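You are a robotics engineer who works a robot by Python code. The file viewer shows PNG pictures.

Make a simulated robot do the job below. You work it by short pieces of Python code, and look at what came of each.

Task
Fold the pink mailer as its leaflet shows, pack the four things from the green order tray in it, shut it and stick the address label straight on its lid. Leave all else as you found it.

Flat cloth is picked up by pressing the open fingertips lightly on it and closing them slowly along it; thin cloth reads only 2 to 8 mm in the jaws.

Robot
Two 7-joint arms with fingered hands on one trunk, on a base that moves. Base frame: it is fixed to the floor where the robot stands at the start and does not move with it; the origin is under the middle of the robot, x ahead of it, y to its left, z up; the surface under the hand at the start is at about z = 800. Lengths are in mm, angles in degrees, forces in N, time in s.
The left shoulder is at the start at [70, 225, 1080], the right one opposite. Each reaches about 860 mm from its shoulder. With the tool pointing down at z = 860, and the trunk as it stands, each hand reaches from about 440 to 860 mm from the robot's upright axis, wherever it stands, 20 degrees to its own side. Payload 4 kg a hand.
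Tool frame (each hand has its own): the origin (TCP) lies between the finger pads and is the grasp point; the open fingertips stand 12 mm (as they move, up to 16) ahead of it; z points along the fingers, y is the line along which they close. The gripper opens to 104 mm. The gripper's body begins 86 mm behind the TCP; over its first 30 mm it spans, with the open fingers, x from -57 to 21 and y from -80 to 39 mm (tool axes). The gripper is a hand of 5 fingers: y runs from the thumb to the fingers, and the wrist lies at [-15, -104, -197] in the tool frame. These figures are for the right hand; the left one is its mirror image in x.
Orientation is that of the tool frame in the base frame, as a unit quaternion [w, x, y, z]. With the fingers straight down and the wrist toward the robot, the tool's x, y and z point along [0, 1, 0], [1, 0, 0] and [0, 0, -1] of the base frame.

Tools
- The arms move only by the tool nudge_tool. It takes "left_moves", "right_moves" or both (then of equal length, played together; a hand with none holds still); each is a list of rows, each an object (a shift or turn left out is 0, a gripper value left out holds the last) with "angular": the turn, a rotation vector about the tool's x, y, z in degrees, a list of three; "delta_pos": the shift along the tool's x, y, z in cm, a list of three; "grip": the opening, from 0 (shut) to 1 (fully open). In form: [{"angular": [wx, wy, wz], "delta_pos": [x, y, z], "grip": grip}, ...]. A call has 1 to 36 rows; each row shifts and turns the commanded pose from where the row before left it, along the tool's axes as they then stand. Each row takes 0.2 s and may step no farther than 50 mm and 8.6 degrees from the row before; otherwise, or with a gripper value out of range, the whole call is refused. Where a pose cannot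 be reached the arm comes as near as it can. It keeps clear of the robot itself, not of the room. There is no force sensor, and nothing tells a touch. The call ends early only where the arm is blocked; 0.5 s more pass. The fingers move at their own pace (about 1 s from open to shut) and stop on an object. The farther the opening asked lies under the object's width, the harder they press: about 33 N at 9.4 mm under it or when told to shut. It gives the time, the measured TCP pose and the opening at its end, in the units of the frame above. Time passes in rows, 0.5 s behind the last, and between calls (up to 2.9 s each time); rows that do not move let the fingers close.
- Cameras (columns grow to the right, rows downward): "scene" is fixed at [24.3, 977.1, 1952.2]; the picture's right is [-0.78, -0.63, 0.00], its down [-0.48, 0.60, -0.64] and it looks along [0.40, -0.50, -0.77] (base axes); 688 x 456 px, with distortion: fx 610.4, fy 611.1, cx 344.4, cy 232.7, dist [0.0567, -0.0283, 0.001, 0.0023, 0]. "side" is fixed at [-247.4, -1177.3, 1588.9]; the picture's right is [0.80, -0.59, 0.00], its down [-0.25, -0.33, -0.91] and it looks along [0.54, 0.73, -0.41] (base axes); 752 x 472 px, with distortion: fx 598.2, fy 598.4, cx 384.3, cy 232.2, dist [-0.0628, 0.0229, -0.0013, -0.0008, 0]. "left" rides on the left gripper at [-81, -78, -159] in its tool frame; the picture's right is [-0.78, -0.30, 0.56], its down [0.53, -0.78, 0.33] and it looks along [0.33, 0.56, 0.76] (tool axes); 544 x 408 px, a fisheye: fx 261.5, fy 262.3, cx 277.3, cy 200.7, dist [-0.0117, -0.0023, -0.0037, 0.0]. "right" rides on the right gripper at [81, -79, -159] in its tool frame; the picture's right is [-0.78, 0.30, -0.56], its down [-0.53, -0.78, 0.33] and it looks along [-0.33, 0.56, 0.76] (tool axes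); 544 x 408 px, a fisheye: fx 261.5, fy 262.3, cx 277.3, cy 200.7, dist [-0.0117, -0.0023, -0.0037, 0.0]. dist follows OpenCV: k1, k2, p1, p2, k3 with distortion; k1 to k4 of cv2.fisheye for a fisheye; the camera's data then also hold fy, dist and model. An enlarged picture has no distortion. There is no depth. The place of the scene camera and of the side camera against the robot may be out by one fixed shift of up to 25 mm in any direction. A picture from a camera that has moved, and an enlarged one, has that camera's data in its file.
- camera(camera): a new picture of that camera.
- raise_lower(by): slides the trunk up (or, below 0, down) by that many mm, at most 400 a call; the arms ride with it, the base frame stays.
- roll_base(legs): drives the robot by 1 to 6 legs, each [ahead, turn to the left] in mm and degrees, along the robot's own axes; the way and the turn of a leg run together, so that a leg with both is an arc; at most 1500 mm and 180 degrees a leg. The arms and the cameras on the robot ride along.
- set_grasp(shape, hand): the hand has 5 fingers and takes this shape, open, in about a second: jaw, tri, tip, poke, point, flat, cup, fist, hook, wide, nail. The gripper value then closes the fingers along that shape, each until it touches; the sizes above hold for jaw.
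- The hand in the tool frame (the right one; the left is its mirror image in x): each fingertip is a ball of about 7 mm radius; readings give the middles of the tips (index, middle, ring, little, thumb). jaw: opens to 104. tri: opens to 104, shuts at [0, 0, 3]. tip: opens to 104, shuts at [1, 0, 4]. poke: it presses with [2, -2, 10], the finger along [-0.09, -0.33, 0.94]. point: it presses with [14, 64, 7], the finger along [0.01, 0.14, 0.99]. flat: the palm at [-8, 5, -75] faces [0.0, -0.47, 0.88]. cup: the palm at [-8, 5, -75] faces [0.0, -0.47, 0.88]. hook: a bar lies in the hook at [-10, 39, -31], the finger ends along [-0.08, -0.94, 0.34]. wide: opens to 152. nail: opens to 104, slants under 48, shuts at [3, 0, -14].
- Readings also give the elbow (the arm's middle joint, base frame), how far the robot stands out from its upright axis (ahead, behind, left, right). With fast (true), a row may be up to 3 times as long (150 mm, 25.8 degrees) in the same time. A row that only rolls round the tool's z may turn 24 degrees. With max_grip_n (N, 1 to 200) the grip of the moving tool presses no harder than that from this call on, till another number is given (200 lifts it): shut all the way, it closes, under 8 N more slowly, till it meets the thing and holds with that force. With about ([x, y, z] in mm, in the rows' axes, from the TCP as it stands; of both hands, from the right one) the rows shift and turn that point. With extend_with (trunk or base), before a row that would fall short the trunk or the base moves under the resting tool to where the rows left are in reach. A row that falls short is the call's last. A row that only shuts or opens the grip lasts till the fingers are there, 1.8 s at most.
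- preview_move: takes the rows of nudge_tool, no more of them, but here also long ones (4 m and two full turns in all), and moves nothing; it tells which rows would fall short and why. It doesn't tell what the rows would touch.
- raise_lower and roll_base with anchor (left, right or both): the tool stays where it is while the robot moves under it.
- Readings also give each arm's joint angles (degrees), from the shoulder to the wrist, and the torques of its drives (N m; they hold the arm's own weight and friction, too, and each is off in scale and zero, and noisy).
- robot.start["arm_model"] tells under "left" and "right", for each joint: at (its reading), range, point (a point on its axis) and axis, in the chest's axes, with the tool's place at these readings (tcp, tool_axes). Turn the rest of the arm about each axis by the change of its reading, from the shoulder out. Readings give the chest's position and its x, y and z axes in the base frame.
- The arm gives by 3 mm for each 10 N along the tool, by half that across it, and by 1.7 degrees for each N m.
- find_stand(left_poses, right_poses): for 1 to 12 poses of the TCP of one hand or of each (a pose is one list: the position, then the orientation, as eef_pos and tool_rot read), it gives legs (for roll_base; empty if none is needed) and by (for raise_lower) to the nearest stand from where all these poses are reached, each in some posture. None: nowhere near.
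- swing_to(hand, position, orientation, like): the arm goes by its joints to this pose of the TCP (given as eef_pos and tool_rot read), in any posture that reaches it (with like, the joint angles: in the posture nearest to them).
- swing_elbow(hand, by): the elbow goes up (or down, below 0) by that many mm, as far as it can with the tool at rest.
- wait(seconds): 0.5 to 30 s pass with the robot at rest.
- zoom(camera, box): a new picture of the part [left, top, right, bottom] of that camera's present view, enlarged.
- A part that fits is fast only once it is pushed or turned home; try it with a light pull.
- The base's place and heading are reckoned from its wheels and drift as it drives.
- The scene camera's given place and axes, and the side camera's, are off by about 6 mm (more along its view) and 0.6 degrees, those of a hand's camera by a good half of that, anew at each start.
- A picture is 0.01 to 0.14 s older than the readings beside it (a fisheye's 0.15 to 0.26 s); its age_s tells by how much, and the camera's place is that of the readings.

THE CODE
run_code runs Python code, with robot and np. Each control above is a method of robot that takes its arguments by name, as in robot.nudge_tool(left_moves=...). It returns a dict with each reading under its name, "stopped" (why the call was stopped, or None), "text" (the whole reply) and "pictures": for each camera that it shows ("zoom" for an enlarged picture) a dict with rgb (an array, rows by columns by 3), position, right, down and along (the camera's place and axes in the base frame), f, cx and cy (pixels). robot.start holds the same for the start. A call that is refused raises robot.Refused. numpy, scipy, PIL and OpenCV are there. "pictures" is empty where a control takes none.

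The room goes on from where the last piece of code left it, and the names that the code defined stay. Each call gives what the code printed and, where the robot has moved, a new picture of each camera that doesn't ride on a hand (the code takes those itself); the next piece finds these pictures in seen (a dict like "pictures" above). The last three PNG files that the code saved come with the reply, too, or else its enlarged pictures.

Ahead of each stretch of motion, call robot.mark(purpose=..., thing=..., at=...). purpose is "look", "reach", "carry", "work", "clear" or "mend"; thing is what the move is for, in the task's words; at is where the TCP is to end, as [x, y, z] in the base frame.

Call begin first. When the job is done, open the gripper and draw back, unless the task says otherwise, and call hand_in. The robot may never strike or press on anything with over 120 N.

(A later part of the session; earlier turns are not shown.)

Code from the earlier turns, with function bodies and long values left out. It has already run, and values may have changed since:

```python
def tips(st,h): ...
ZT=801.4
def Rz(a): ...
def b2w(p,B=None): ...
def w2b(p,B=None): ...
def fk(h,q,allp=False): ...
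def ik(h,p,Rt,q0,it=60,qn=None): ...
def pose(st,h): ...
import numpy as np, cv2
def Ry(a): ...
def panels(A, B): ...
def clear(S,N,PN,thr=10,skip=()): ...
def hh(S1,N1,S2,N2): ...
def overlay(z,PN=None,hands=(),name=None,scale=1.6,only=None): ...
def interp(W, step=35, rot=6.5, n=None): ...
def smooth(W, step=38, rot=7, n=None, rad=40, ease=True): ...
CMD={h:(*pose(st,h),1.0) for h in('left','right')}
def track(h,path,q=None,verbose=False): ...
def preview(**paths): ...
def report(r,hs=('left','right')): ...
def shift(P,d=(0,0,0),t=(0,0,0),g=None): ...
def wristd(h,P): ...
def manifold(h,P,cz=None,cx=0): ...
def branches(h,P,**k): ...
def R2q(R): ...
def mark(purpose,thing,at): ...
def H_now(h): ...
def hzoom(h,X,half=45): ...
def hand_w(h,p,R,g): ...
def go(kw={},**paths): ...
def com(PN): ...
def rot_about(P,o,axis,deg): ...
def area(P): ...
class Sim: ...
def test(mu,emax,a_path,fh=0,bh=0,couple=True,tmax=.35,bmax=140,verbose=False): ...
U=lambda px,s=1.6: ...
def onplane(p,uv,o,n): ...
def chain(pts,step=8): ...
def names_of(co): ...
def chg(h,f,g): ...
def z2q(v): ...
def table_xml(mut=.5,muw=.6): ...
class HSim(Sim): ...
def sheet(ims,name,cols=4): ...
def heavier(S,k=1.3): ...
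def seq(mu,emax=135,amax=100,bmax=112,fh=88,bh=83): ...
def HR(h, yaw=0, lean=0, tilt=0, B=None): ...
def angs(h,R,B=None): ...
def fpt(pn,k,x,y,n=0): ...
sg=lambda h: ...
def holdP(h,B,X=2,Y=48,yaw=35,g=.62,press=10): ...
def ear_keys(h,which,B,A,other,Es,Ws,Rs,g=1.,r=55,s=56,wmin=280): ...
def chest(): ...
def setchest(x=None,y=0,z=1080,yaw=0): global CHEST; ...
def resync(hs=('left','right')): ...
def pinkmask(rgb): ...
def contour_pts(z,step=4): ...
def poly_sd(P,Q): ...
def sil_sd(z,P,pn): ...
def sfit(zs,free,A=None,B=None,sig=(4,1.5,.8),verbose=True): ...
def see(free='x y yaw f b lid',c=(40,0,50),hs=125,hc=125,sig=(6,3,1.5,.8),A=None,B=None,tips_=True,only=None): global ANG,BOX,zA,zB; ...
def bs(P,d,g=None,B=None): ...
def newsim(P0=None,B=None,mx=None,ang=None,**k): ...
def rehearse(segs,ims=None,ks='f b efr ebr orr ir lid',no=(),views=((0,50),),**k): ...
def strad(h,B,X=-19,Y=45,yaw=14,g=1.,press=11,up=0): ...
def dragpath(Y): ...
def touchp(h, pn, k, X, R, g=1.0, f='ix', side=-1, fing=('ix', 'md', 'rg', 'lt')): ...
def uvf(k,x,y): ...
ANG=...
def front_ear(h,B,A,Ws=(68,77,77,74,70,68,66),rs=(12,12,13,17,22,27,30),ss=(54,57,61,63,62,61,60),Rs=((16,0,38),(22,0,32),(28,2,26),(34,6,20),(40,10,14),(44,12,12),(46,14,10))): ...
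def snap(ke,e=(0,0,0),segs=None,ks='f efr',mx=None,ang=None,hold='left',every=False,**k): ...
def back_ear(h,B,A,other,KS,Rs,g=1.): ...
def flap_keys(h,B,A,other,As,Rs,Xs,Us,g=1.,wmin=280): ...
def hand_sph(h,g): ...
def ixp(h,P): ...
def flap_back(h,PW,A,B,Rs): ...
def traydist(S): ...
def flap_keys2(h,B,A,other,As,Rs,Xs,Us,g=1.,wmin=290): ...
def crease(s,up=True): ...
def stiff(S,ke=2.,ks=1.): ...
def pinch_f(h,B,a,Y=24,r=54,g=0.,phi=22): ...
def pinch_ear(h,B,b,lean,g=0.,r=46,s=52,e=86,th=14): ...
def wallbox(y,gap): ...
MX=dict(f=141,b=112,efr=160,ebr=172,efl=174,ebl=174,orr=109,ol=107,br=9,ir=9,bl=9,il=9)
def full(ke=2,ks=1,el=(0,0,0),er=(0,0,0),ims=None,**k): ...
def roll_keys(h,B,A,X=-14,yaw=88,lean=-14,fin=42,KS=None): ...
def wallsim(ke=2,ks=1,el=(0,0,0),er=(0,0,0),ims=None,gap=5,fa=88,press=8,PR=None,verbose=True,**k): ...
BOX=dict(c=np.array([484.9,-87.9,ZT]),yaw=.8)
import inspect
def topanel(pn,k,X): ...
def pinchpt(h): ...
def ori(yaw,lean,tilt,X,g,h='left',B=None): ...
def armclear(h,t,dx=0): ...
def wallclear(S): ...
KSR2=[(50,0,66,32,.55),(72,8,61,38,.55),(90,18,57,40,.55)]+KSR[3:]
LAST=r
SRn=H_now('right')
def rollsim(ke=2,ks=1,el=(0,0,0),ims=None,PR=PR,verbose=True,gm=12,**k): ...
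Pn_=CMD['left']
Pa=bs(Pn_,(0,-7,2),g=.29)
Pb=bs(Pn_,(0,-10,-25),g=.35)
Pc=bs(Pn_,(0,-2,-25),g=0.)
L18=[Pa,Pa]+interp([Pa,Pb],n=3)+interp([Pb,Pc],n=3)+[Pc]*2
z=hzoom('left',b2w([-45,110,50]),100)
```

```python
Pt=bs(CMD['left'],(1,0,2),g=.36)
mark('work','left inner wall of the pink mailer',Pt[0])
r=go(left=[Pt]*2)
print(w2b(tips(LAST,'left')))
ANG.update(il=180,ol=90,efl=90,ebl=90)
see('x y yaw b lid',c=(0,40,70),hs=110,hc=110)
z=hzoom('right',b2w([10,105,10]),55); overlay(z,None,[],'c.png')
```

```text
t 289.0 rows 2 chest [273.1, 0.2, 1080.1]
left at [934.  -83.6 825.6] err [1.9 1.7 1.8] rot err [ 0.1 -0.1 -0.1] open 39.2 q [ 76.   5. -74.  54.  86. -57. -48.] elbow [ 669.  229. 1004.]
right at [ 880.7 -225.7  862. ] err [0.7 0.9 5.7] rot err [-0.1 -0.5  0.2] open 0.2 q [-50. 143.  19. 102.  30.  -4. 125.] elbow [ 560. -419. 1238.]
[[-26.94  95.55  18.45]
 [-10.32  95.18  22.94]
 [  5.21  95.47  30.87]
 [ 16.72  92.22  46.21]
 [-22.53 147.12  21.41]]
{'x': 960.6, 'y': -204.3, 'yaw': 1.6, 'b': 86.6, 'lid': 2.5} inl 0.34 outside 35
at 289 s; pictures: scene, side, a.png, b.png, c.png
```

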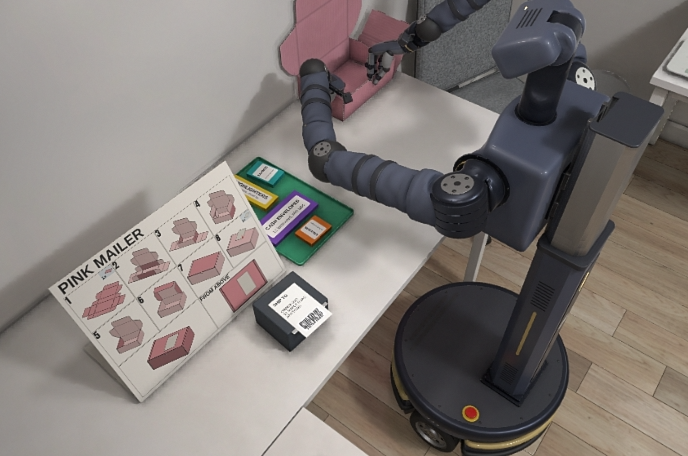

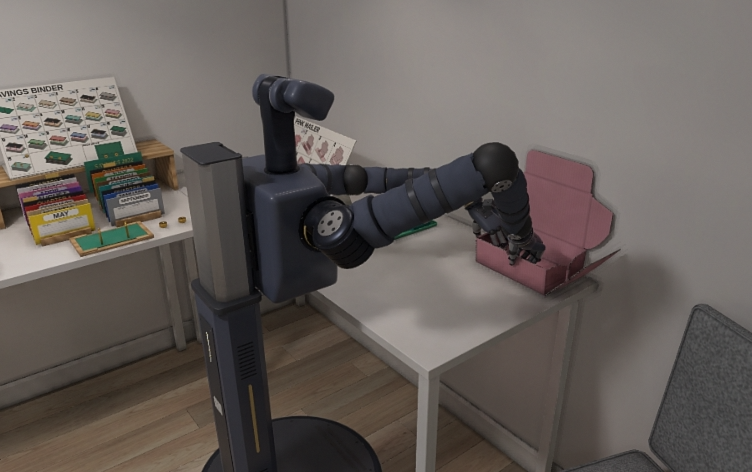

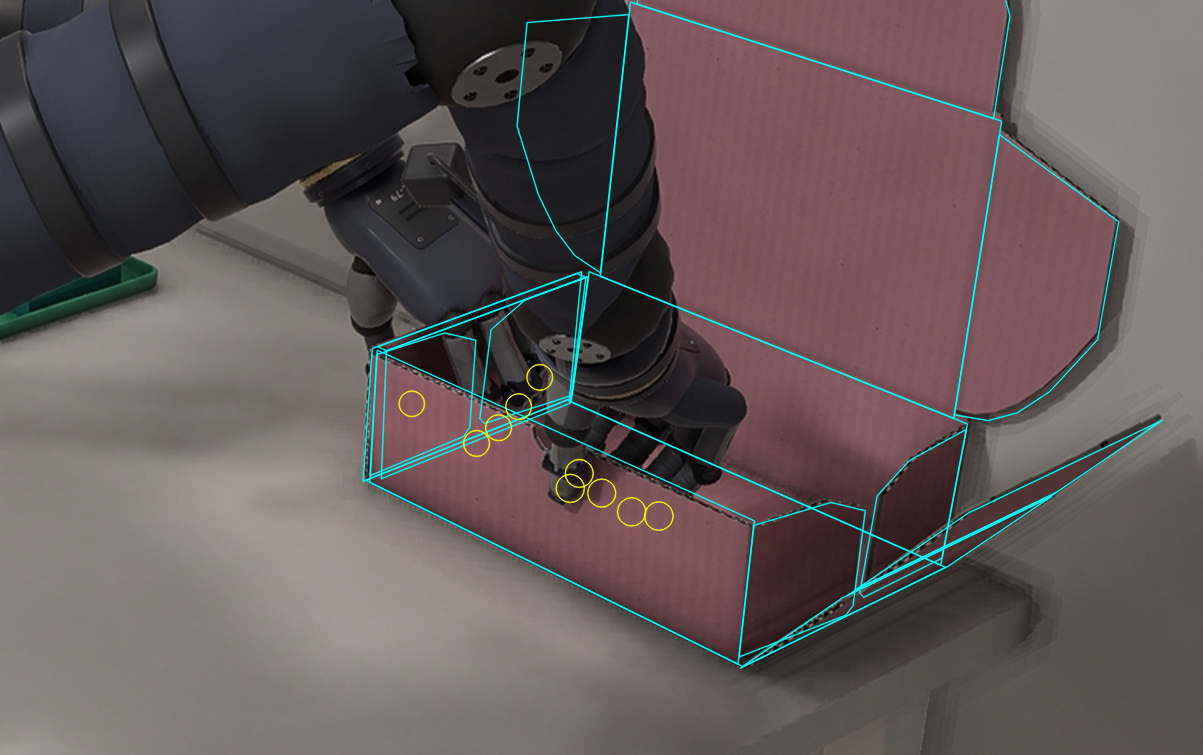

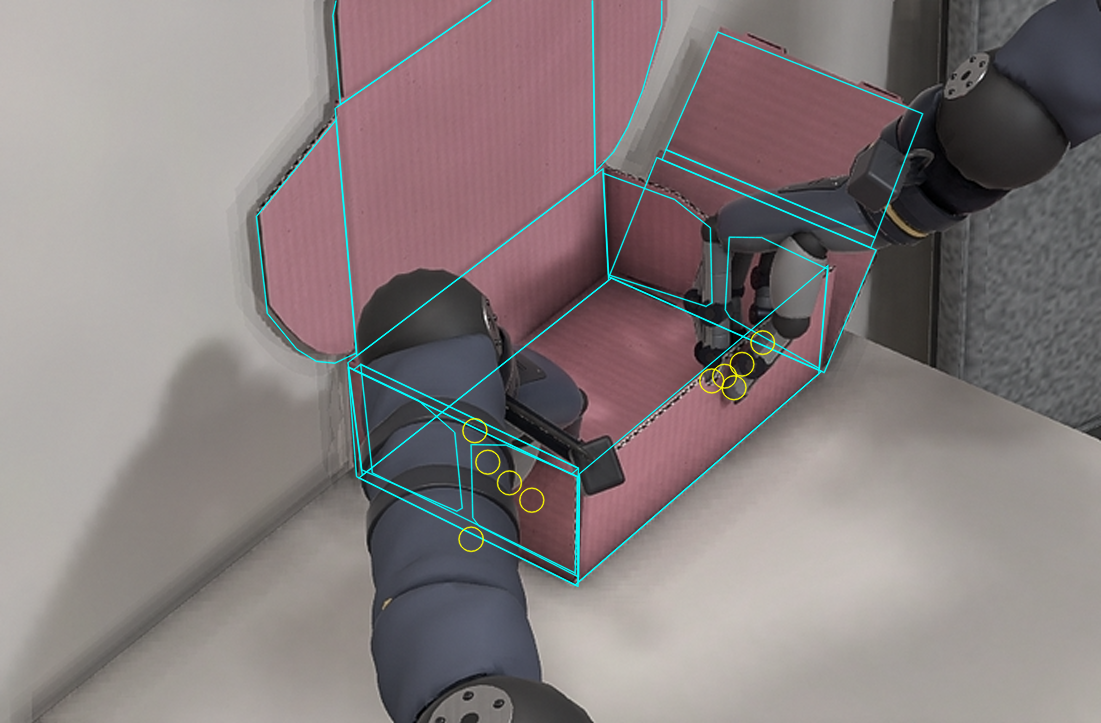

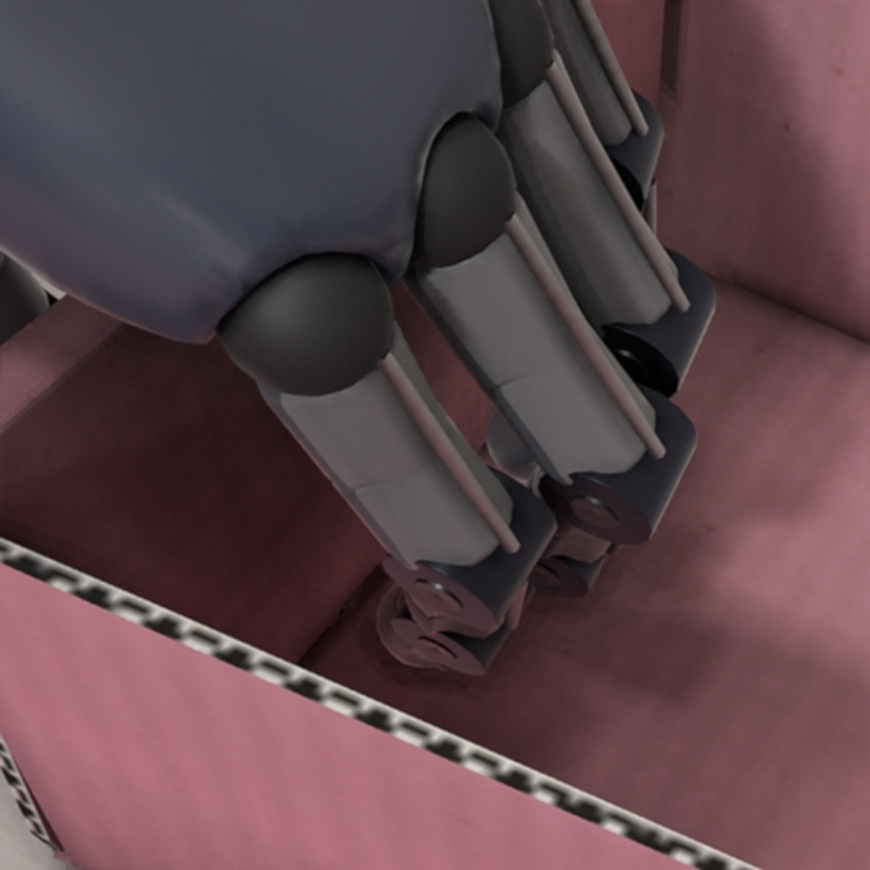

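```python
ANG.update(f=88,efr=84,ebr=86)
AWr={**ANG,'efr':89,'ebr':89}
def holdL(B,X=-12,z=34,lean=-8,g=0.,tilt=0):
    R=HR('left',90,0,tilt,B)@Ry(-lean); return (b2w([X,122.3,z],B)-R@[0,-1,3.5],R,g)
for cx,bx,by,yw in [(170,690,-50,0),(170,740,-50,0),(170,740,-20,0),(130,700,-30,0),(170,740,-50,-10)]:
    B3=dict(c=np.array([bx,by,ZT]),yaw=yw); setchest(cx,0,1080)
    print('---',cx,bx,by,yw)
    Ph=holdL(B3); print('L hold',int(wristd('left',Ph)),branches('left',Ph))
    for ln in (-14,0):
        PRr,_=roll_keys('right',B3,AWr,KS=KSR2,lean=ln)
        for i in (0,2,9): print('R',ln,i,int(wristd('right',PRr[i])),branches('right',PRr[i]))
setchest()
```

```text
--- 170 690 -50 0
L hold 430 neg m61 q[ 81  43 -86 103  98 -54 -37] el[ 493  434 1042] ; pos m35 q[  99   41 -110  103  -68   40  137] el[ 499  426 1116]
R -14 0 482 neg m36 q[ 22  60  -8  90 127 -79 -82] el[ 321 -508  930] ; pos m52 q[ 81  79 -93  90 -18  63  74] el[ 322 -545 1065]
R -14 2 427 neg m45 q[ 23  47  -7 104 118 -70 -67] el[ 347 -465  880] ; pos m68 q[ 67  73 -75 104 -19  47  82] el[ 346 -536 1040]
R -14 9 392 neg m62 q[ 80  61 -85 112 100 -52 -47] el[ 416 -503 1052] ; pos m42 q[  94   60 -102  112  -74   45  130] el[ 420 -502 1089]
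R 0 0 523 neg m27 q[ 44  63 -35  78 137 -87 -82] el[ 363 -513  975] ; pos m38 q[  90   70 -104   78  -16   77   80] el[ 370 -529 1075]
R 0 2 472 neg m37 q[ 36  49 -21  92 127 -78 -65] el[ 385 -469  910] ; pos m54 q[ 80  66 -89  92 -15  61  88] el[ 388 -520 1054]
R 0 9 441 neg m51 q[ 80  55 -83 100 111 -64 -49] el[ 444 -483 1046] ; pos m45 q[  93   55 -100  100  -61   57  127] el[ 447 -483 1086]
--- 170 740 -50 0
L hold 479 neg m59 q[ 82  38 -86  90 103 -56 -46] el[ 511  410 1043] ; pos m42 q[  95   36 -105   90  -63   45  129] el[ 516  405 1101]
R -14 0 523 neg m35 q[ 37  57 -22  78 127 -80 -86] el[ 368 -497  943] ; pos m49 q[ 85  70 -97  78 -16  66  72] el[ 371 -528 1065]
R -14 2 473 neg m44 q[ 34  45 -16  92 119 -71 -71] el[ 388 -455  895] ; pos m65 q[ 72  66 -79  92 -19  50  82] el[ 387 -518 1037]
R -14 9 442 neg m60 q[ 80  54 -83 100 103 -55 -54] el[ 445 -482 1046] ; pos m48 q[ 90  54 -96 100 -71  49 124] el[ 448 -482 1076]
R 0 0 565 neg m25 q[ 58  57 -49  63 138 -90 -86] el[ 413 -492  989] ; pos m34 q[  95   60 -113   63   -8   81   76] el[ 423 -500 1087]
R 0 2 518 neg m35 q[ 47  45 -29  79 128 -80 -70] el[ 426 -452  928] ; pos m50 q[ 86  58 -97  79 -10  65  84] el[ 431 -495 1065]
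R 0 9 490 neg m49 q[ 83  48 -86  87 115 -65 -56] el[ 474 -457 1053] ; pos m50 q[ 89  48 -94  87 -60  62 122] el[ 475 -457 1074]
--- 170 740 -20 0
L hold 477 neg m57 q[ 81  41 -84  91 105 -58 -50] el[ 498  428 1041] ; pos m45 q[  92   41 -101   91  -65   49  127] el[ 502  426 1086]
R -14 0 507 neg m38 q[ 36  55 -22  82 125 -77 -82] el[ 370 -492  935] ; pos m54 q[ 80  69 -91  82 -19  61  76] el[ 372 -527 1057]
R -14 2 462 neg m47 q[ 35  42 -18  95 115 -68 -68] el[ 396 -444  887] ; pos m69 q[ 69  63 -75  95 -23  46  86] el[ 397 -511 1026]
R -14 9 439 neg m62 q[ 81  51 -85 101 100 -53 -49] el[ 461 -469 1047] ; pos m43 q[  93   50 -101  101  -71   45  129] el[ 465 -467 1089]
R 0 0 551 neg m29 q[ 55  55 -45  69 135 -86 -81] el[ 413 -487  976] ; pos m39 q[  92   60 -108   69  -12   76   79] el[ 422 -501 1080]
R 0 2 508 neg m38 q[ 46  43 -30  82 125 -77 -67] el[ 432 -441  920] ; pos m54 q[ 83  56 -92  82 -13  61  88] el[ 438 -489 1054]
R 0 9 488 neg m50 q[ 82  45 -84  88 112 -65 -52] el[ 486 -444 1046] ; pos m47 q[  93   45 -100   88  -57   57  124] el[ 489 -442 1088]
--- 130 700 -30 0
L hold 478 neg m58 q[ 81  40 -85  91 104 -57 -48] el[ 462  422 1042] ; pos m44 q[  92   40 -101   91  -65   49  128] el[ 466  420 1087]
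R -14 0 512 neg m37 q[ 37  57 -24  81 127 -77 -84] el[ 329 -496  941] ; pos m52 q[ 79  70 -89  81 -20  63  76] el[ 330 -528 1054]
R -14 2 466 neg m46 q[ 34  43 -17  94 116 -69 -69] el[ 353 -447  889] ; pos m68 q[ 71  64 -78  94 -21  47  84] el[ 354 -514 1032]
R -14 9 440 neg m62 q[ 81  52 -85 100 102 -53 -50] el[ 416 -473 1049] ; pos m45 q[  94   52 -102  100  -70   45  127] el[ 420 -472 1091]
R 0 0 556 neg m28 q[ 56  56 -46  67 136 -87 -83] el[ 372 -489  981] ; pos m37 q[  90   60 -105   67  -13   78   80] el[ 380 -502 1075]
R 0 2 511 neg m36 q[ 46  43 -28  81 125 -79 -67] el[ 391 -443  920] ; pos m53 q[ 82  57 -91  81 -14  62  88] el[ 394 -491 1052]
R 0 9 488 neg m49 q[ 81  46 -83  88 113 -66 -53] el[ 441 -448 1045] ; pos m48 q[ 90  46 -96  88 -60  60 124] el[ 444 -448 1077]
--- 170 740 -50 -10
L hold 518 neg m52 q[ 82  33 -85  79 111 -63 -63] el[ 525  387 1041] ; pos m54 q[ 87  33 -93  79 -63  59 115] el[ 527  387 1063]
R -14 0 449 neg m45 q[ 13  57   2  98 119 -70 -73] el[ 298 -503  910] ; pos m65 q[ 54  82 -64  98 -24  50  82] el[ 295 -550 1051]
R -14 2 412 neg m55 q[ 22  46  -7 107 109 -60 -59] el[ 344 -461  873] ; pos m76 q[ 52  71 -57 107 -32  36  95] el[ 341 -533 1014]
R -14 9 402 neg m64 q[ 79  57 -83 109  90 -51 -33] el[ 431 -492 1045] ; pos m31 q[  41   40  -30  109 -109   83  141] el[ 423 -429  895]
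R 0 0 493 neg m36 q[ 29  61 -17  86 128 -79 -72] el[ 338 -510  944] ; pos m51 q[ 84  76 -96  86 -19  64  87] el[ 341 -540 1067]
R 0 2 459 neg m45 q[ 32  46 -16  96 119 -70 -59] el[ 380 -460  895] ; pos m65 q[ 72  67 -79  96 -20  50  94] el[ 380 -522 1039]
R 0 9 451 neg m56 q[ 82  53 -85  98 107 -59 -40] el[ 453 -476 1051] ; pos m37 q[ 100   51 -110   98  -59   48  134] el[ 459 -471 1112]
at 289 s; pictures: none, as the robot has not moved
```

```python
B3=dict(c=np.array([715,-40,ZT]),yaw=1.0)
PRr,pnr=roll_keys('right',B3,AWr,KS=KSR2)
Rw=bs(PRr[0],(0,-20,8),B=B3)
Rpark=shift(Rw,(103-10,-95,130))   # as the robot stands now (it will roll back 103)
print(Rpark[0],angs('right',Rpark[1]),int(wristd('right',Rpark)),branches('right',Rpark))
Ra_=shift(CMD['right'],(0,0,6),g=.3); Rb_=shift(Ra_,t=(0,0,-50),g=.35); 
Rc_=(np.array([770,-300,1010.]),Rz(10)@Rb_[1],.5)
R19=[Ra_,Ra_]+smooth([Ra_,Rb_,Rc_],step=38)
pn=panels(ANG,BOX); SLn=H_now('left')
for P,t in zip(R19,track('right',R19)):
    S,N=hand_w('right',*P); print(P[0].round(),clear(S,N,pn,12),hh(S,N,SLn,['o']*len(SLn)),t[0].round(),round(t[1]),t[3].round())
rp=preview(right=R19)
qA=track('right',R19)[-1][0]
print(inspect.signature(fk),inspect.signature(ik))
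```

```text
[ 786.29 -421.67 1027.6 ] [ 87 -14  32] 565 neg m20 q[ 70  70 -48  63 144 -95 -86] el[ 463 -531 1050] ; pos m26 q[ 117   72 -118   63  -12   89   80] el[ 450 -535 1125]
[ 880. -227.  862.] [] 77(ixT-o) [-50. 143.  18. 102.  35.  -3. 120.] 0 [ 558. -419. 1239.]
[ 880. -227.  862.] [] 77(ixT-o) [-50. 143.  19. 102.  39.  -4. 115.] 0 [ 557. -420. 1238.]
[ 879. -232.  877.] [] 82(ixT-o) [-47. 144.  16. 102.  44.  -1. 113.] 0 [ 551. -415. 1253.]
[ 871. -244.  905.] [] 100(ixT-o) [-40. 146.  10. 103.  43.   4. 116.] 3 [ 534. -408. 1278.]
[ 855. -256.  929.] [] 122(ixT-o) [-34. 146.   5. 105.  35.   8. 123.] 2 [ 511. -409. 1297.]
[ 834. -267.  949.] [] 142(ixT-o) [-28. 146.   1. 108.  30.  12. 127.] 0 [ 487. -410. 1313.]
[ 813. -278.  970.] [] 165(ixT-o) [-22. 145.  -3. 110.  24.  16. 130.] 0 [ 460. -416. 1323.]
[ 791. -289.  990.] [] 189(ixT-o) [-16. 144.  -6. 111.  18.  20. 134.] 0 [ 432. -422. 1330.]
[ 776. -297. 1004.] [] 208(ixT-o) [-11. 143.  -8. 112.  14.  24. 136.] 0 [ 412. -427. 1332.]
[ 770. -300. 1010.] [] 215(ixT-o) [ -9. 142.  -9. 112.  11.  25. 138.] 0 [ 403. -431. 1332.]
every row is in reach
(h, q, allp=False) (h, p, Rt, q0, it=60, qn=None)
at 289 s; pictures: scene, side
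```

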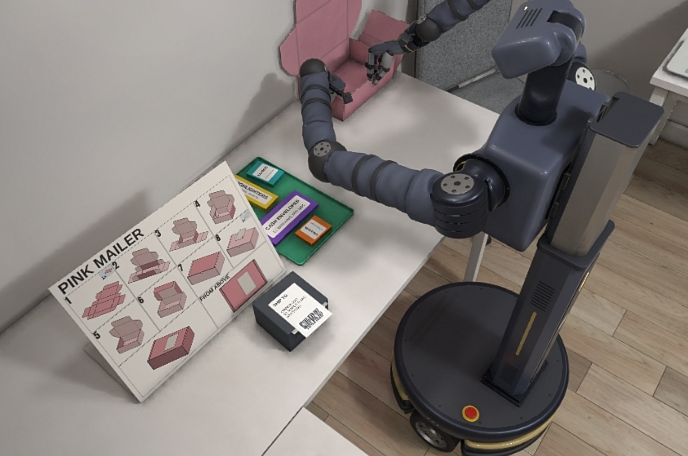

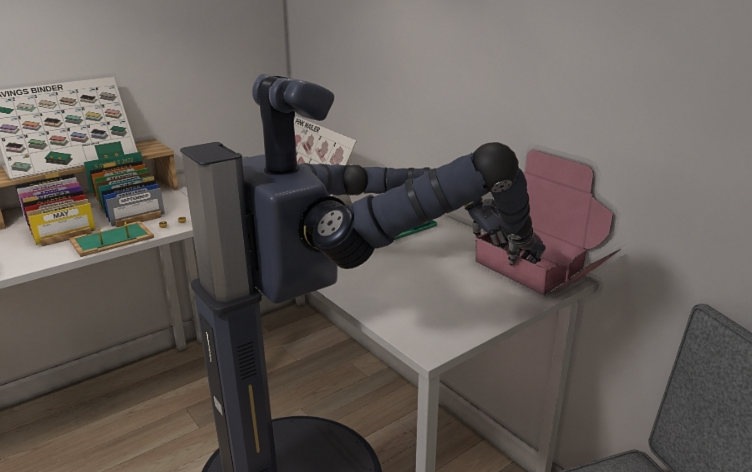

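```python
def jpath(h,qa,qb,n=10,g=.5,others=True):
    c_,Rc_=chest(); out=[]
    for s_ in np.linspace(0,1,n+1):
        q=np.array(qa)*(1-s_)+np.array(qb)*s_; res_=fk(h,q,True); p=Rc_@res_[0]+c_; R=Rc_@res_[1]; pts=res_[2]@Rc_.T+c_
        S,N=hand_w(h,p,R,g); o_='left' if h=='right' else 'right'; So=H_now(o_)
        print(round(s_,1),p.round(),'el',pts[3].round(),'wr',pts[5].round(),'zmin',int((S[:,2]-S[:,3]).min()),'ymin',int(S[:,1].min()),'wall',wallclear(S),clear(S,N,panels(ANG,BOX),40),hh(S,N,So,['o']*len(So)))
Rpark=(np.array([740,-400,1010.]),HR('right',70,0,20,B3),.55)
print(int(wristd('right',Rpark)),branches('right',Rpark))
M_=manifold('right',Rpark)
c_,Rc_=chest()
for like in ([50,65,-40,90,125,-75,-70],[70,80,-75,90,-25,65,90],[30,70,-20,90,-45,70,110]):
    q,e_,er_=ik('right',Rc_.T@(Rpark[0]-c_),Rc_.T@Rpark[1],np.array(like,float),it=100); print(q.round(),e_,er_); jpath('right',qA,q,8)
```

```text
497 neg m30 q[ 56  80 -36  85 134 -85 -62] el[ 408 -548 1054] ; pos m36 q[ 118   83 -107   85  -35   79  110] el[ 395 -551 1102]
[ 53.  79. -31.  85. 133. -86. -61.] 0.0018932138273973658 0.001288241025251667
0.0 [ 770. -300. 1010.] el [ 403. -431. 1332.] wr [ 672. -408. 1180.] zmin 996 ymin -407 wall 225 [] 215(ixT-o)
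0.1 [ 828. -372. 1076.] el [ 367. -465. 1306.] wr [ 657. -451. 1198.] zmin 1051 ymin -450 wall 188 [] 296(ixT-o)
0.2 [ 847. -467. 1116.] el [ 340. -495. 1272.] wr [ 643. -489. 1205.] zmin 1085 ymin -519 wall 180 [] 391(thT-o)
0.4 [ 835. -551. 1113.] el [ 323. -519. 1231.] wr [ 632. -523. 1203.] zmin 1082 ymin -596 wall 194 [] 450(cam-o)
0.5 [ 810. -595. 1072.] el [ 318. -537. 1188.] wr [ 628. -549. 1195.] zmin 1046 ymin -641 wall 219 [] 462(cam-o)
0.6 [ 787. -588. 1021.] el [ 326. -549. 1145.] wr [ 633. -567. 1182.] zmin 1001 ymin -632 wall 235 [] 465(cam-o)
0.8 [ 771. -538.  987.] el [ 345. -555. 1105.] wr [ 648. -575. 1170.] zmin 972 ymin -585 wall 238 [] 416(ixT-o)
0.9 [ 757. -468.  983.] el [ 374. -554. 1072.] wr [ 671. -574. 1161.] zmin 968 ymin -573 wall 243 [] 348(ixT-o)
1.0 [ 740. -400. 1010.] el [ 411. -547. 1048.] wr [ 700. -561. 1160.] zmin 988 ymin -560 wall 262 [] 303(rgT-o)
[ 84.  83. -70.  85. -39.  81. 114.] 0.001212976319195181 0.0007221140493569373
0.0 [ 770. -300. 1010.] el [ 403. -431. 1332.] wr [ 672. -408. 1180.] zmin 996 ymin -407 wall 225 [] 215(ixT-o)
0.1 [ 756. -354. 1046.] el [ 351. -464. 1309.] wr [ 643. -468. 1203.] zmin 1029 ymin -467 wall 245 [] 282(ixT-o)
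0.2 [ 735. -397. 1063.] el [ 312. -493. 1272.] wr [ 614. -519. 1206.] zmin 1043 ymin -518 wall 270 [] 332(ixT-o)
0.4 [ 717. -426. 1062.] el [ 288. -516. 1228.] wr [ 594. -559. 1195.] zmin 1040 ymin -558 wall 290 [] 363(ixT-o)
0.5 [ 706. -440. 1050.] el [ 283. -535. 1181.] wr [ 589. -585. 1174.] zmin 1026 ymin -585 wall 300 [] 373(ixT-o)
0.6 [ 704. -441. 1033.] el [ 295. -547. 1138.] wr [ 601. -599. 1154.] zmin 1008 ymin -598 wall 300 [] 368(ixT-o)
0.8 [ 711. -432. 1018.] el [ 321. -554. 1104.] wr [ 627. -598. 1141.] zmin 993 ymin -597 wall 291 [] 351(ixT-o)
0.9 [ 724. -416. 1009.] el [ 358. -556. 1085.] wr [ 662. -585. 1142.] zmin 985 ymin -584 wall 277 [] 327(mdT-o)
1.0 [ 740. -400. 1010.] el [ 400. -551. 1081.] wr [ 700. -561. 1160.] zmin 988 ymin -561 wall 262 [] 303(rgT-o)
[ 47.  76. -23.  85. -50.  88. 121.] 0.005076421078006908 0.0020419907952842708
0.0 [ 770. -300. 1010.] el [ 403. -431. 1332.] wr [ 672. -408. 1180.] zmin 996 ymin -407 wall 225 [] 215(ixT-o)
0.1 [ 760. -324. 1039.] el [ 369. -466. 1305.] wr [ 660. -447. 1197.] zmin 1023 ymin -447 wall 236 [] 252(ixT-o)
0.2 [ 747. -348. 1057.] el [ 344. -496. 1270.] wr [ 648. -484. 1205.] zmin 1038 ymin -483 wall 251 [] 285(ixT-o)
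0.4 [ 734. -370. 1063.] el [ 329. -520. 1229.] wr [ 639. -516. 1204.] zmin 1042 ymin -515 wall 265 [] 310(ixT-o)
0.5 [ 724. -388. 1060.] el [ 325. -539. 1184.] wr [ 635. -542. 1197.] zmin 1038 ymin -541 wall 275 [] 327(ixT-o)
0.6 [ 719. -401. 1050.] el [ 332. -550. 1140.] wr [ 640. -560. 1186.] zmin 1027 ymin -559 wall 280 [] 335(mdT-o)
0.8 [ 720. -407. 1036.] el [ 351. -555. 1099.] wr [ 652. -570. 1174.] zmin 1013 ymin -569 wall 280 [] 332(mdT-o)
0.9 [ 727. -407. 1022.] el [ 379. -553. 1063.] wr [ 673. -571. 1164.] zmin 999 ymin -570 wall 273 [] 321(mdT-o)
1.0 [ 740. -400. 1010.] el [ 416. -545. 1036.] wr [ 700. -561. 1160.] zmin 988 ymin -561 wall 262 [] 303(rgT-o)
at 289 s; pictures: none, as the robot has not moved
```

```python
Pl=(b2w([-23,122.0,23])-CMD['left'][1]@[0,-1,3.5],CMD['left'][1],0.)
print(Pl[0]-CMD['left'][0])
Ra_=shift(CMD['right'],(0,0,6),g=.3); Rb_=shift(Ra_,t=(0,0,-50),g=.35); Rc_=(np.array([770,-300,1010.]),Rz(10)@Rb_[1],.55)
R19=[shift(CMD['right'],(0,0,5)),Ra_,Ra_]+smooth([Ra_,Rb_,Rc_],step=40)
mark('clear','front wall of the pink mailer',Rc_[0])
r=go(left=[Pl],right=R19,kw=dict(max_grip_n=18))
see('x y yaw b lid',c=(0,0,70),hs=110,hc=120)
```

```text
[1.35 1.23 4.  ]
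t 293.2 rows 11 chest [273.3, -1.6, 1080.4]
left at [935.  -83.3 827.5] err [ 1.5  0.7 -0.3] rot err [ 0.1 -0.1 -0.2] open 5.5 q [ 77.   5. -74.  54.  86. -58. -49.] elbow [ 667.  231. 1010.]
right at [ 770.4 -299.6 1009.3] err [ 0.4  0.4 -0.7] rot err [ 0.1 -0.2  0.2] open 56.2 q [ -9. 142.  -9. 112.  11.  24. 138.] elbow [ 401. -430. 1332.]
{'x': 958.7, 'y': -199.4, 'yaw': 2.9, 'b': 86.7, 'lid': 2.3} inl 0.47 outside 19
at 293 s; pictures: scene, side, a.png, b.png
```

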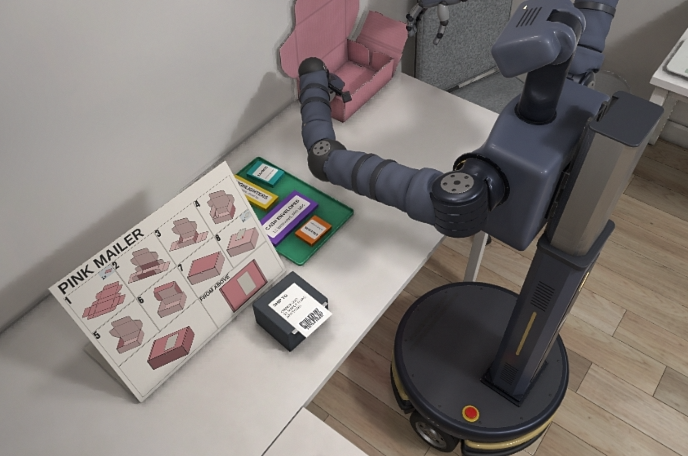

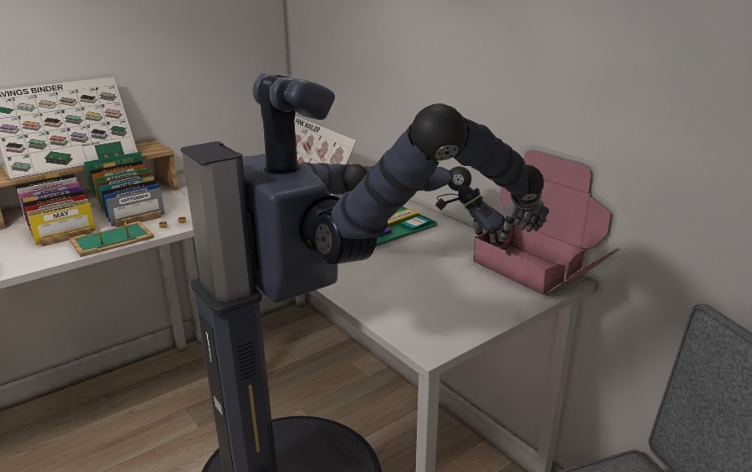

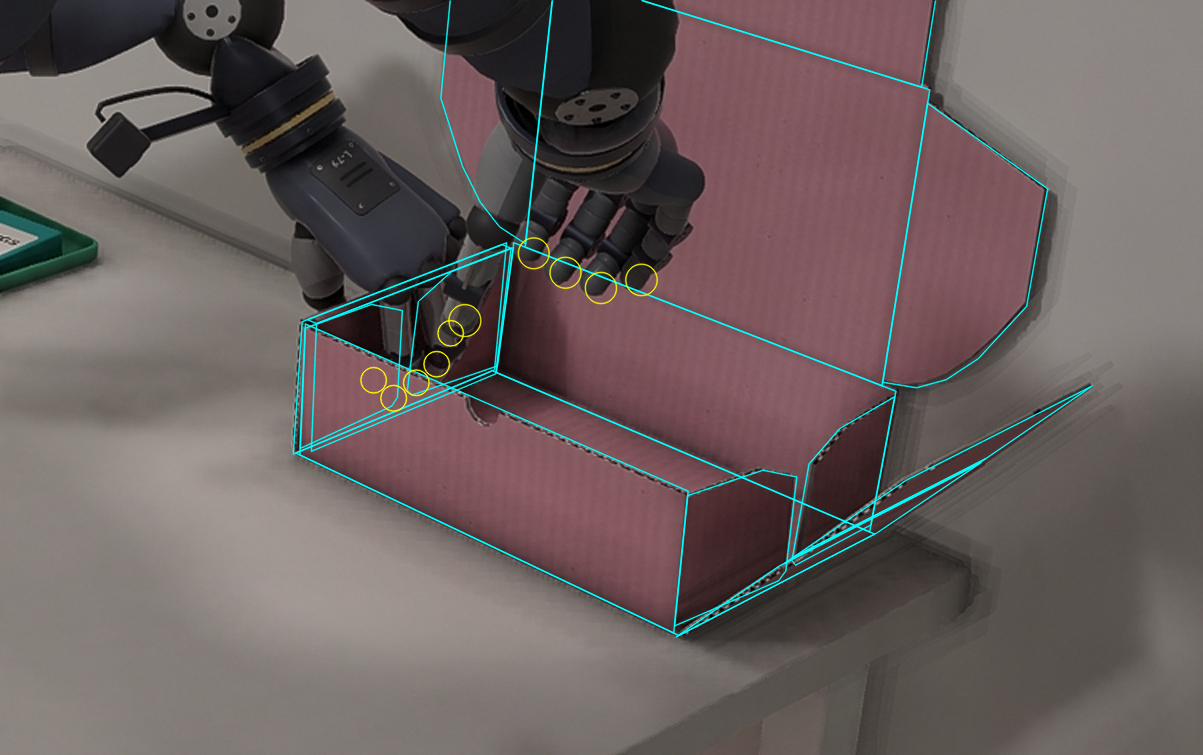

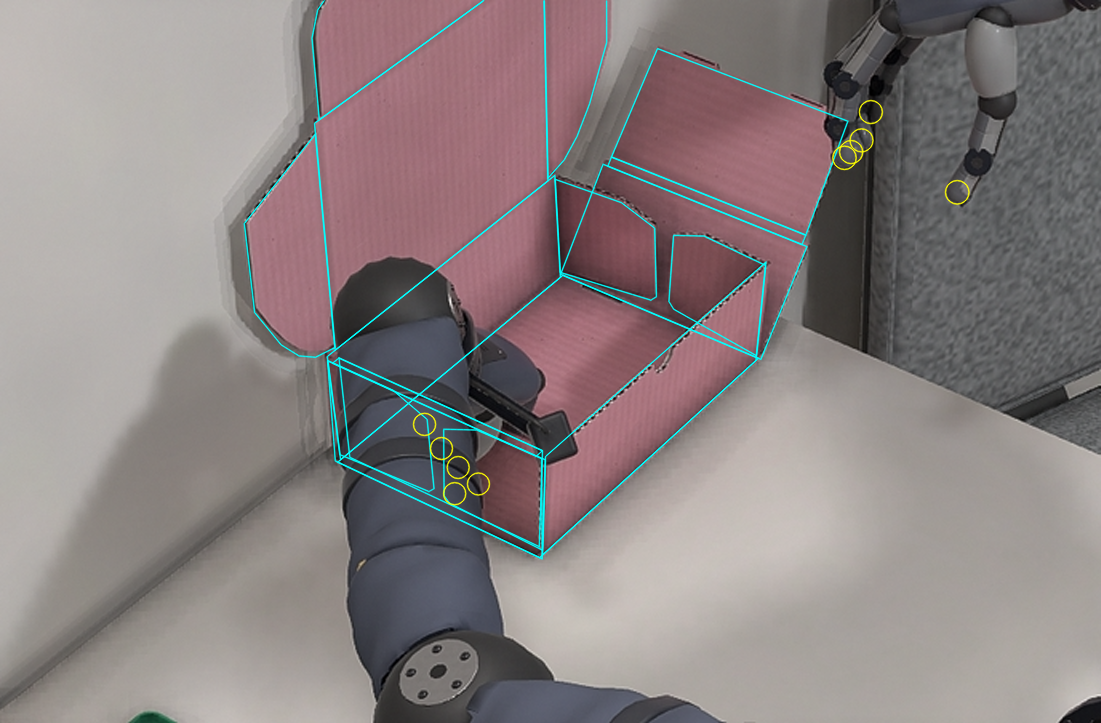

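```python
mark('carry','pink mailer',CMD['left'][0]+[-103,.4,0])
r=robot.roll_base(legs=[[-103,0]]); LAST=r; print(r['stopped']); print([l for l in r['text'].split('\n') if l.startswith(('robot','time','chest pos'))])
resync(); report(r)
Rpark=(np.array([637,-400,1010.]),HR('right',70,0,20,B3),.55)
mark('reach','right side wall of the pink mailer',Rpark[0])
try:
    r=robot.swing_to(hand='right',position=[float(x) for x in Rpark[0]],orientation=[float(x) for x in R2q(Rpark[1])],like=[53,75,-31,85,133,-86,-61]); LAST=r; print(r['stopped'])
    resync(('right',)); report(r)
except robot.Refused as e: print('refused',e)
see('x y yaw b lid orr',c=(0,0,90),hs=130,hc=140,B=dict(c=BOX['c']+[-103,0,0],yaw=BOX['yaw']))
```

```text
None
['time: 295.0', 'robot x, y, heading: [171.1, -0.8, -0.4]', 'chest position: [172.1, -0.1, 1081.1]']
left sync [-0.3 -0.8  0.5]
right sync [-1.  -0.5 -0.1]
left at [830.9 -82.7 827.5] err [ 0.3  0.8 -0.5] rot err [0. 0. 0.] open 5.2 q [ 77.   5. -74.  54.  86. -58. -48.] elbow [ 562.  232. 1008.]
right at [ 668.  -299.3 1010. ] err [1.  0.5 0.1] rot err [0. 0. 0.] open 56.2 q [ -9. 142.  -9. 112.  11.  24. 138.] elbow [ 302. -430. 1332.]
None
right sync [-0.1  0.7  0.1]
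left at [830.4 -82.9 827.9] err [-0.2  0.6 -0.1] rot err [0. 0. 0.] open 5.2 q [ 77.   5. -74.  54.  86. -58. -48.] elbow [ 564.  232. 1011.]
right at [ 636.8 -400.7 1009.9] err [ 0.1 -0.7 -0.1] rot err [0. 0. 0.] open 56.2 q [ 50.  78. -27.  85. 132. -87. -60.] elbow [ 306. -545. 1044.]
{'x': 871.2, 'y': -196.9, 'yaw': 9.7, 'b': 84.9, 'lid': 0.3, 'orr': 51.1} inl 0.48 outside 13
at 300 s; pictures: scene, side, a.png, b.png
```

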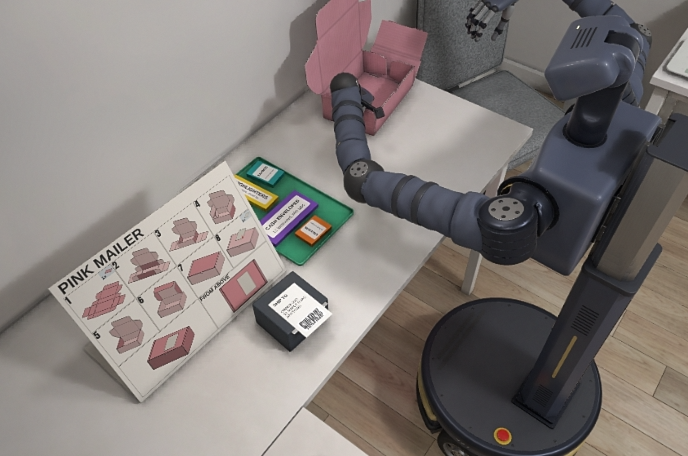

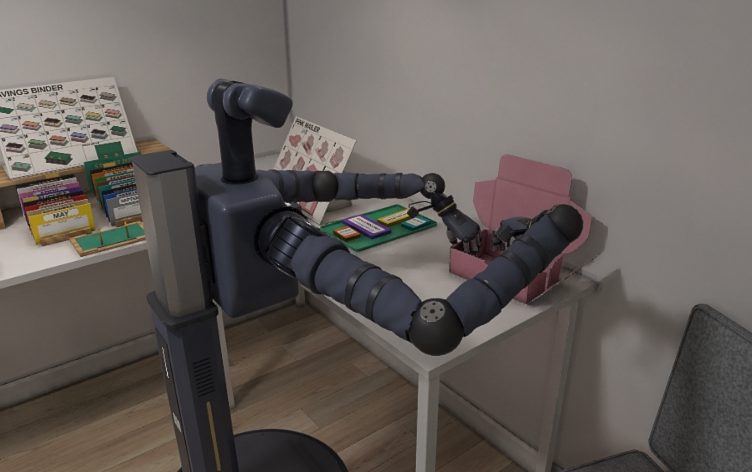

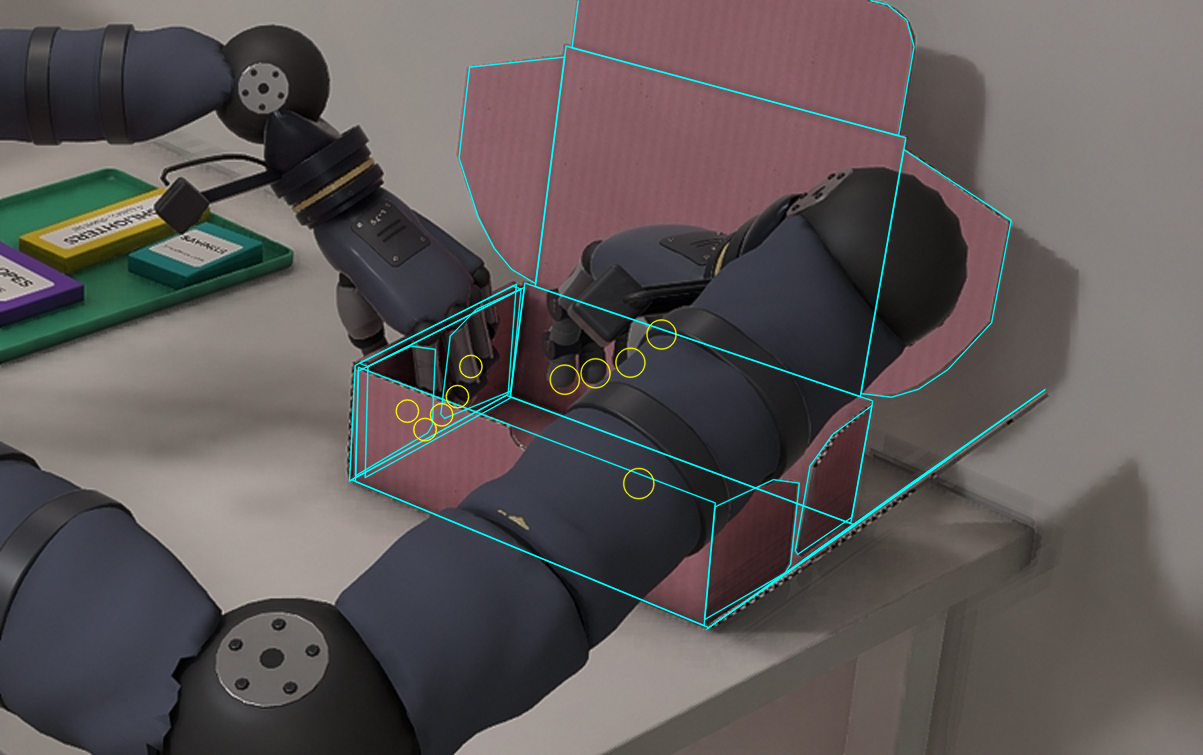

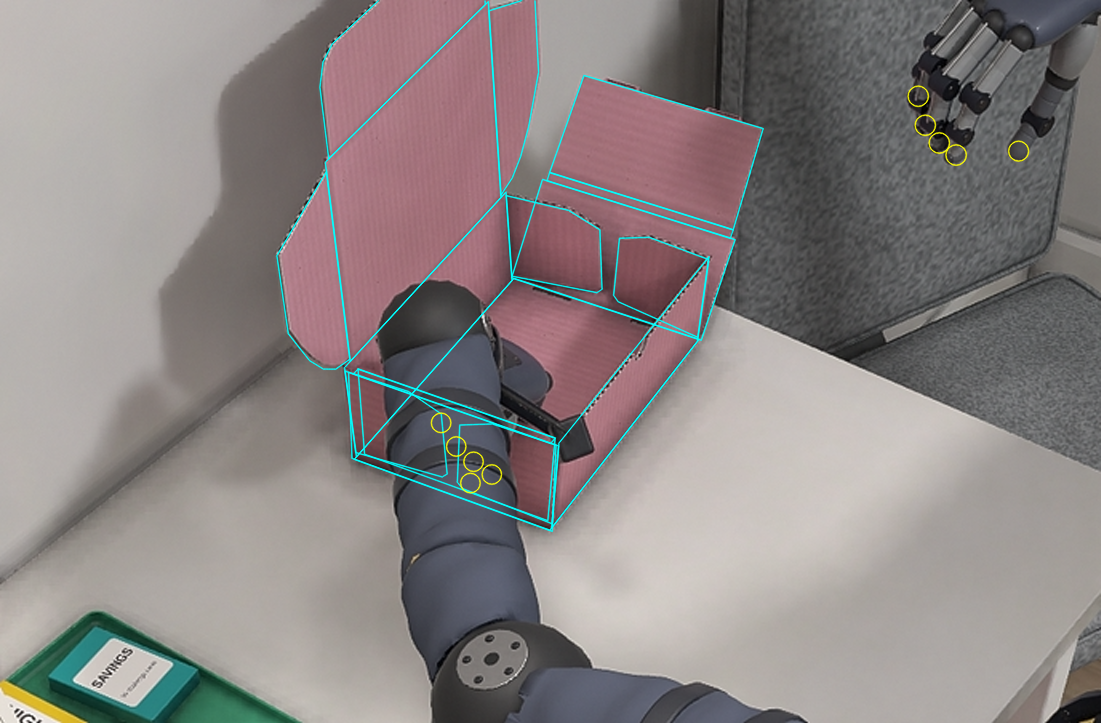

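```python
ANG.update(f=87,ebr=86)
AWr={**ANG,'efr':89,'ebr':89}
Bnom=dict(c=BOX['c'].copy(),yaw=BOX['yaw'])
XLp=pinchpt('left'); print(w2b(XLp),angs('left',CMD['left'][1]))
pL_,RL_=pose(LAST,'left'); tL=RL_.T@(XLp-pL_)
def holdAt(B,X=-23,z=23,yaw=88,g=0.):
    R=HR('left',yaw,0,0,B)@Ry(14); return (b2w([X,122.3,z],B)-R@tL,R,g)
KSR3=KSR2+[(90,160,58,0,.33)]
def roll2(h,B,A,X=-14,lean=-14):
    PR_,pn_=roll_keys(h,B,A,X=X,lean=lean,KS=KSR2); R=PR_[-1][1]
    mk=lambda Y,z,g:(b2w([X-11,sg(h)*Y,z],B)-R@[0,0,0],R,g)
    return PR_[:8]+[mk(109,42,.35),mk(110.5,23,.35),mk(120,22,0.)]
def lock(S,js,t=5.):
    for j in js:
        dof=S.m.jnt_dofadr[S.jid[S.J.index(j)]]; S.m.dof_frictionloss[dof]=t
def rollsimR(ke=2,ks=1,er=(0,0,0),ims=None,verbose=True,press=6,zh=23,**k):
    PR_=roll2('right',B3,AWr); H0=holdAt(B3,z=zh)
    A_={**{a:v for a,v in ANG.items() if abs(v)>1},'bl':90,'il':90}
    S=stiff(newsim(P0=dict(left=shift(H0,g=.15),right=bs(PR_[0],(0,-15,5),B=B3)),B=B3,mx={**MX,'bl':92,'il':92},ang=A_,err=dict(right=er),**k),ke,ks); lock(S,['ol','bl','il','f','b']); ks_='f b efr ebr orr br ir lid'
    S.gmax['left']=18; S.gmax['right']=25
    S.run(left=[H0]*3); S.run(left=[shift(H0,(0,0,-press))]*2)
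    for i in range(len(PR_)):
        S.run(right=interp([S.cmd['right'],PR_[i]],n=2)+([PR_[i]]*3 if i==len(PR_)-1 else []))
        if verbose or i in(3,len(PR_)-1): print(i,S.line(ks_,no=('L.',)))
        if ims is not None: ims.append(S.draw(0,12,c=b2w([0,-20,80],B3),sc=.95))
    return S
ims=[]; S=rollsimR(ims=ims); sheet(ims,'a.png')
for kw_ in (dict(ks=2),dict(ks=2,muf=.4),dict(ks=2,zh=55)): print(kw_); rollsimR(verbose=False,**kw_)
```

```text
[-18.95 121.38  23.73] [ 96 -14   0]
0 f 87 b 85 efr 85 ebr 86 orr 52 br 0 ir 0 lid -1 | B [734 -35   0] y10.3 t[0 0] | R.md>ir 0.5
1 f 87 b 85 efr 88 ebr 87 orr 75 br 3 ir 3 lid -1 | B [734 -35   1] y10.4 t[0 0] | R.md>ir 0.6 R.ixT>ir 0.8
2 f 87 b 85 efr 90 ebr 90 orr 90 br 11 ir 10 lid -1 | B [734 -35   1] y10.4 t[ 0 -1] | R.ixT>ir 1.5
3 f 87 b 85 efr 90 ebr 90 orr 90 br 22 ir 21 lid -1 | B [735 -35   1] y10.6 t[ 0 -1] | R.ixT>ir 2.5
4 f 87 b 85 efr 90 ebr 90 orr 90 br 33 ir 32 lid -1 | B [735 -34   0] y10.6 t[0 0] | R.ixT>ir 2.5
5 f 87 b 85 efr 90 ebr 90 orr 91 br 42 ir 42 lid -1 | B [735 -34   0] y10.6 t[0 0] | R.ixT>ir 2.5 R.thT>or 8.7
6 f 86 b 85 efr 90 ebr 90 orr 91 br 53 ir 53 lid -1 | B [735 -33   0] y10.5 t[0 0] | R.thT>or 11.9 R.ixT>ir 2.8
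7 f 86 b 85 efr 90 ebr 90 orr 91 br 66 ir 65 lid -1 | B [734 -32   0] y10.4 t[0 0] | R.thT>or 12.0 R.ixT>ir 2.9
8 f 86 b 85 efr 90 ebr 90 orr 90 br 74 ir 73 lid -1 | B [734 -32   0] y10.4 t[0 0] | R.thT>or 8.0 R.ixT>ir 2.8 R.mdT>ir 2.2
9 f 86 b 85 efr 89 ebr 89 orr 88 br 78 ir 77 lid -0 | B [734 -33   0] y10.1 t[0 0] | R.thT>or 2.5 R.mdT>ir 2.6 R.ix>f 7.7
10 f 85 b 85 efr 89 ebr 89 orr 89 br 92 ir 90 lid 1 | B [733 -34   1] y9.5 t[-1  0] | R.thT>or 26.9 R.ix>f 10.6 R.mdT>ir 10.0 R.rgT>ir 7.4 R.ltT>ir 3.4 R.ixT>ir 5.2
{'ks': 2}
3 f 87 b 85 efr 90 ebr 90 orr 91 br 23 ir 21 lid -0 | B [741 -31   5] y13.4 t[ 0 -2] | R.md>ir 1.2 R.ixT>ir 6.2
10 f 84 b 85 efr 90 ebr 90 orr 90 br 90 ir 91 lid 0 | B [739 -31   9] y12.4 t[-6  0] | R.ixT>ir 6.2 R.thT>or 26.7 R.ix>f 18.2 R.mdT>ir 10.0 R.rgT>ir 7.7 R.ltT>ir 3.8
{'ks': 2, 'muf': 0.4}
3 f 87 b 85 efr 90 ebr 90 orr 91 br 22 ir 20 lid -0 | B [735 -34   4] y10.8 t[ 0 -2] | R.md>ir 0.8 R.ixT>ir 5.7
10 f 85 b 85 efr 89 ebr 112 orr 87 br 93 ir 90 lid 0 | B [731 -34   0] y8.5 t[0 0] | R.ixT>ir 14.0 R.thT>or 29.0 R.mdT>ir 14.2 R.ix>f 9.7 R.rgT>ir 10.9 R.ltT>ir 5.9 R.ixT>efr 7.4 R.mdT>efr 6.5
{'ks': 2, 'zh': 55}
3 f 87 b 85 efr 90 ebr 90 orr 91 br 22 ir 20 lid -0 | B [735 -34   3] y10.6 t[ 0 -1] | R.md>ir 0.8 R.ixT>ir 5.4
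10 f 85 b 85 efr 89 ebr 89 orr 88 br 92 ir 90 lid 0 | B [734 -33   2] y9.7 t[-1  0] | R.ixT>ir 5.8 R.thT>or 28.4 R.mdT>ir 13.5 R.ix>f 12.4 R.rgT>ir 10.1 R.ltT>ir 5.0
at 300 s; pictures: a.png
```

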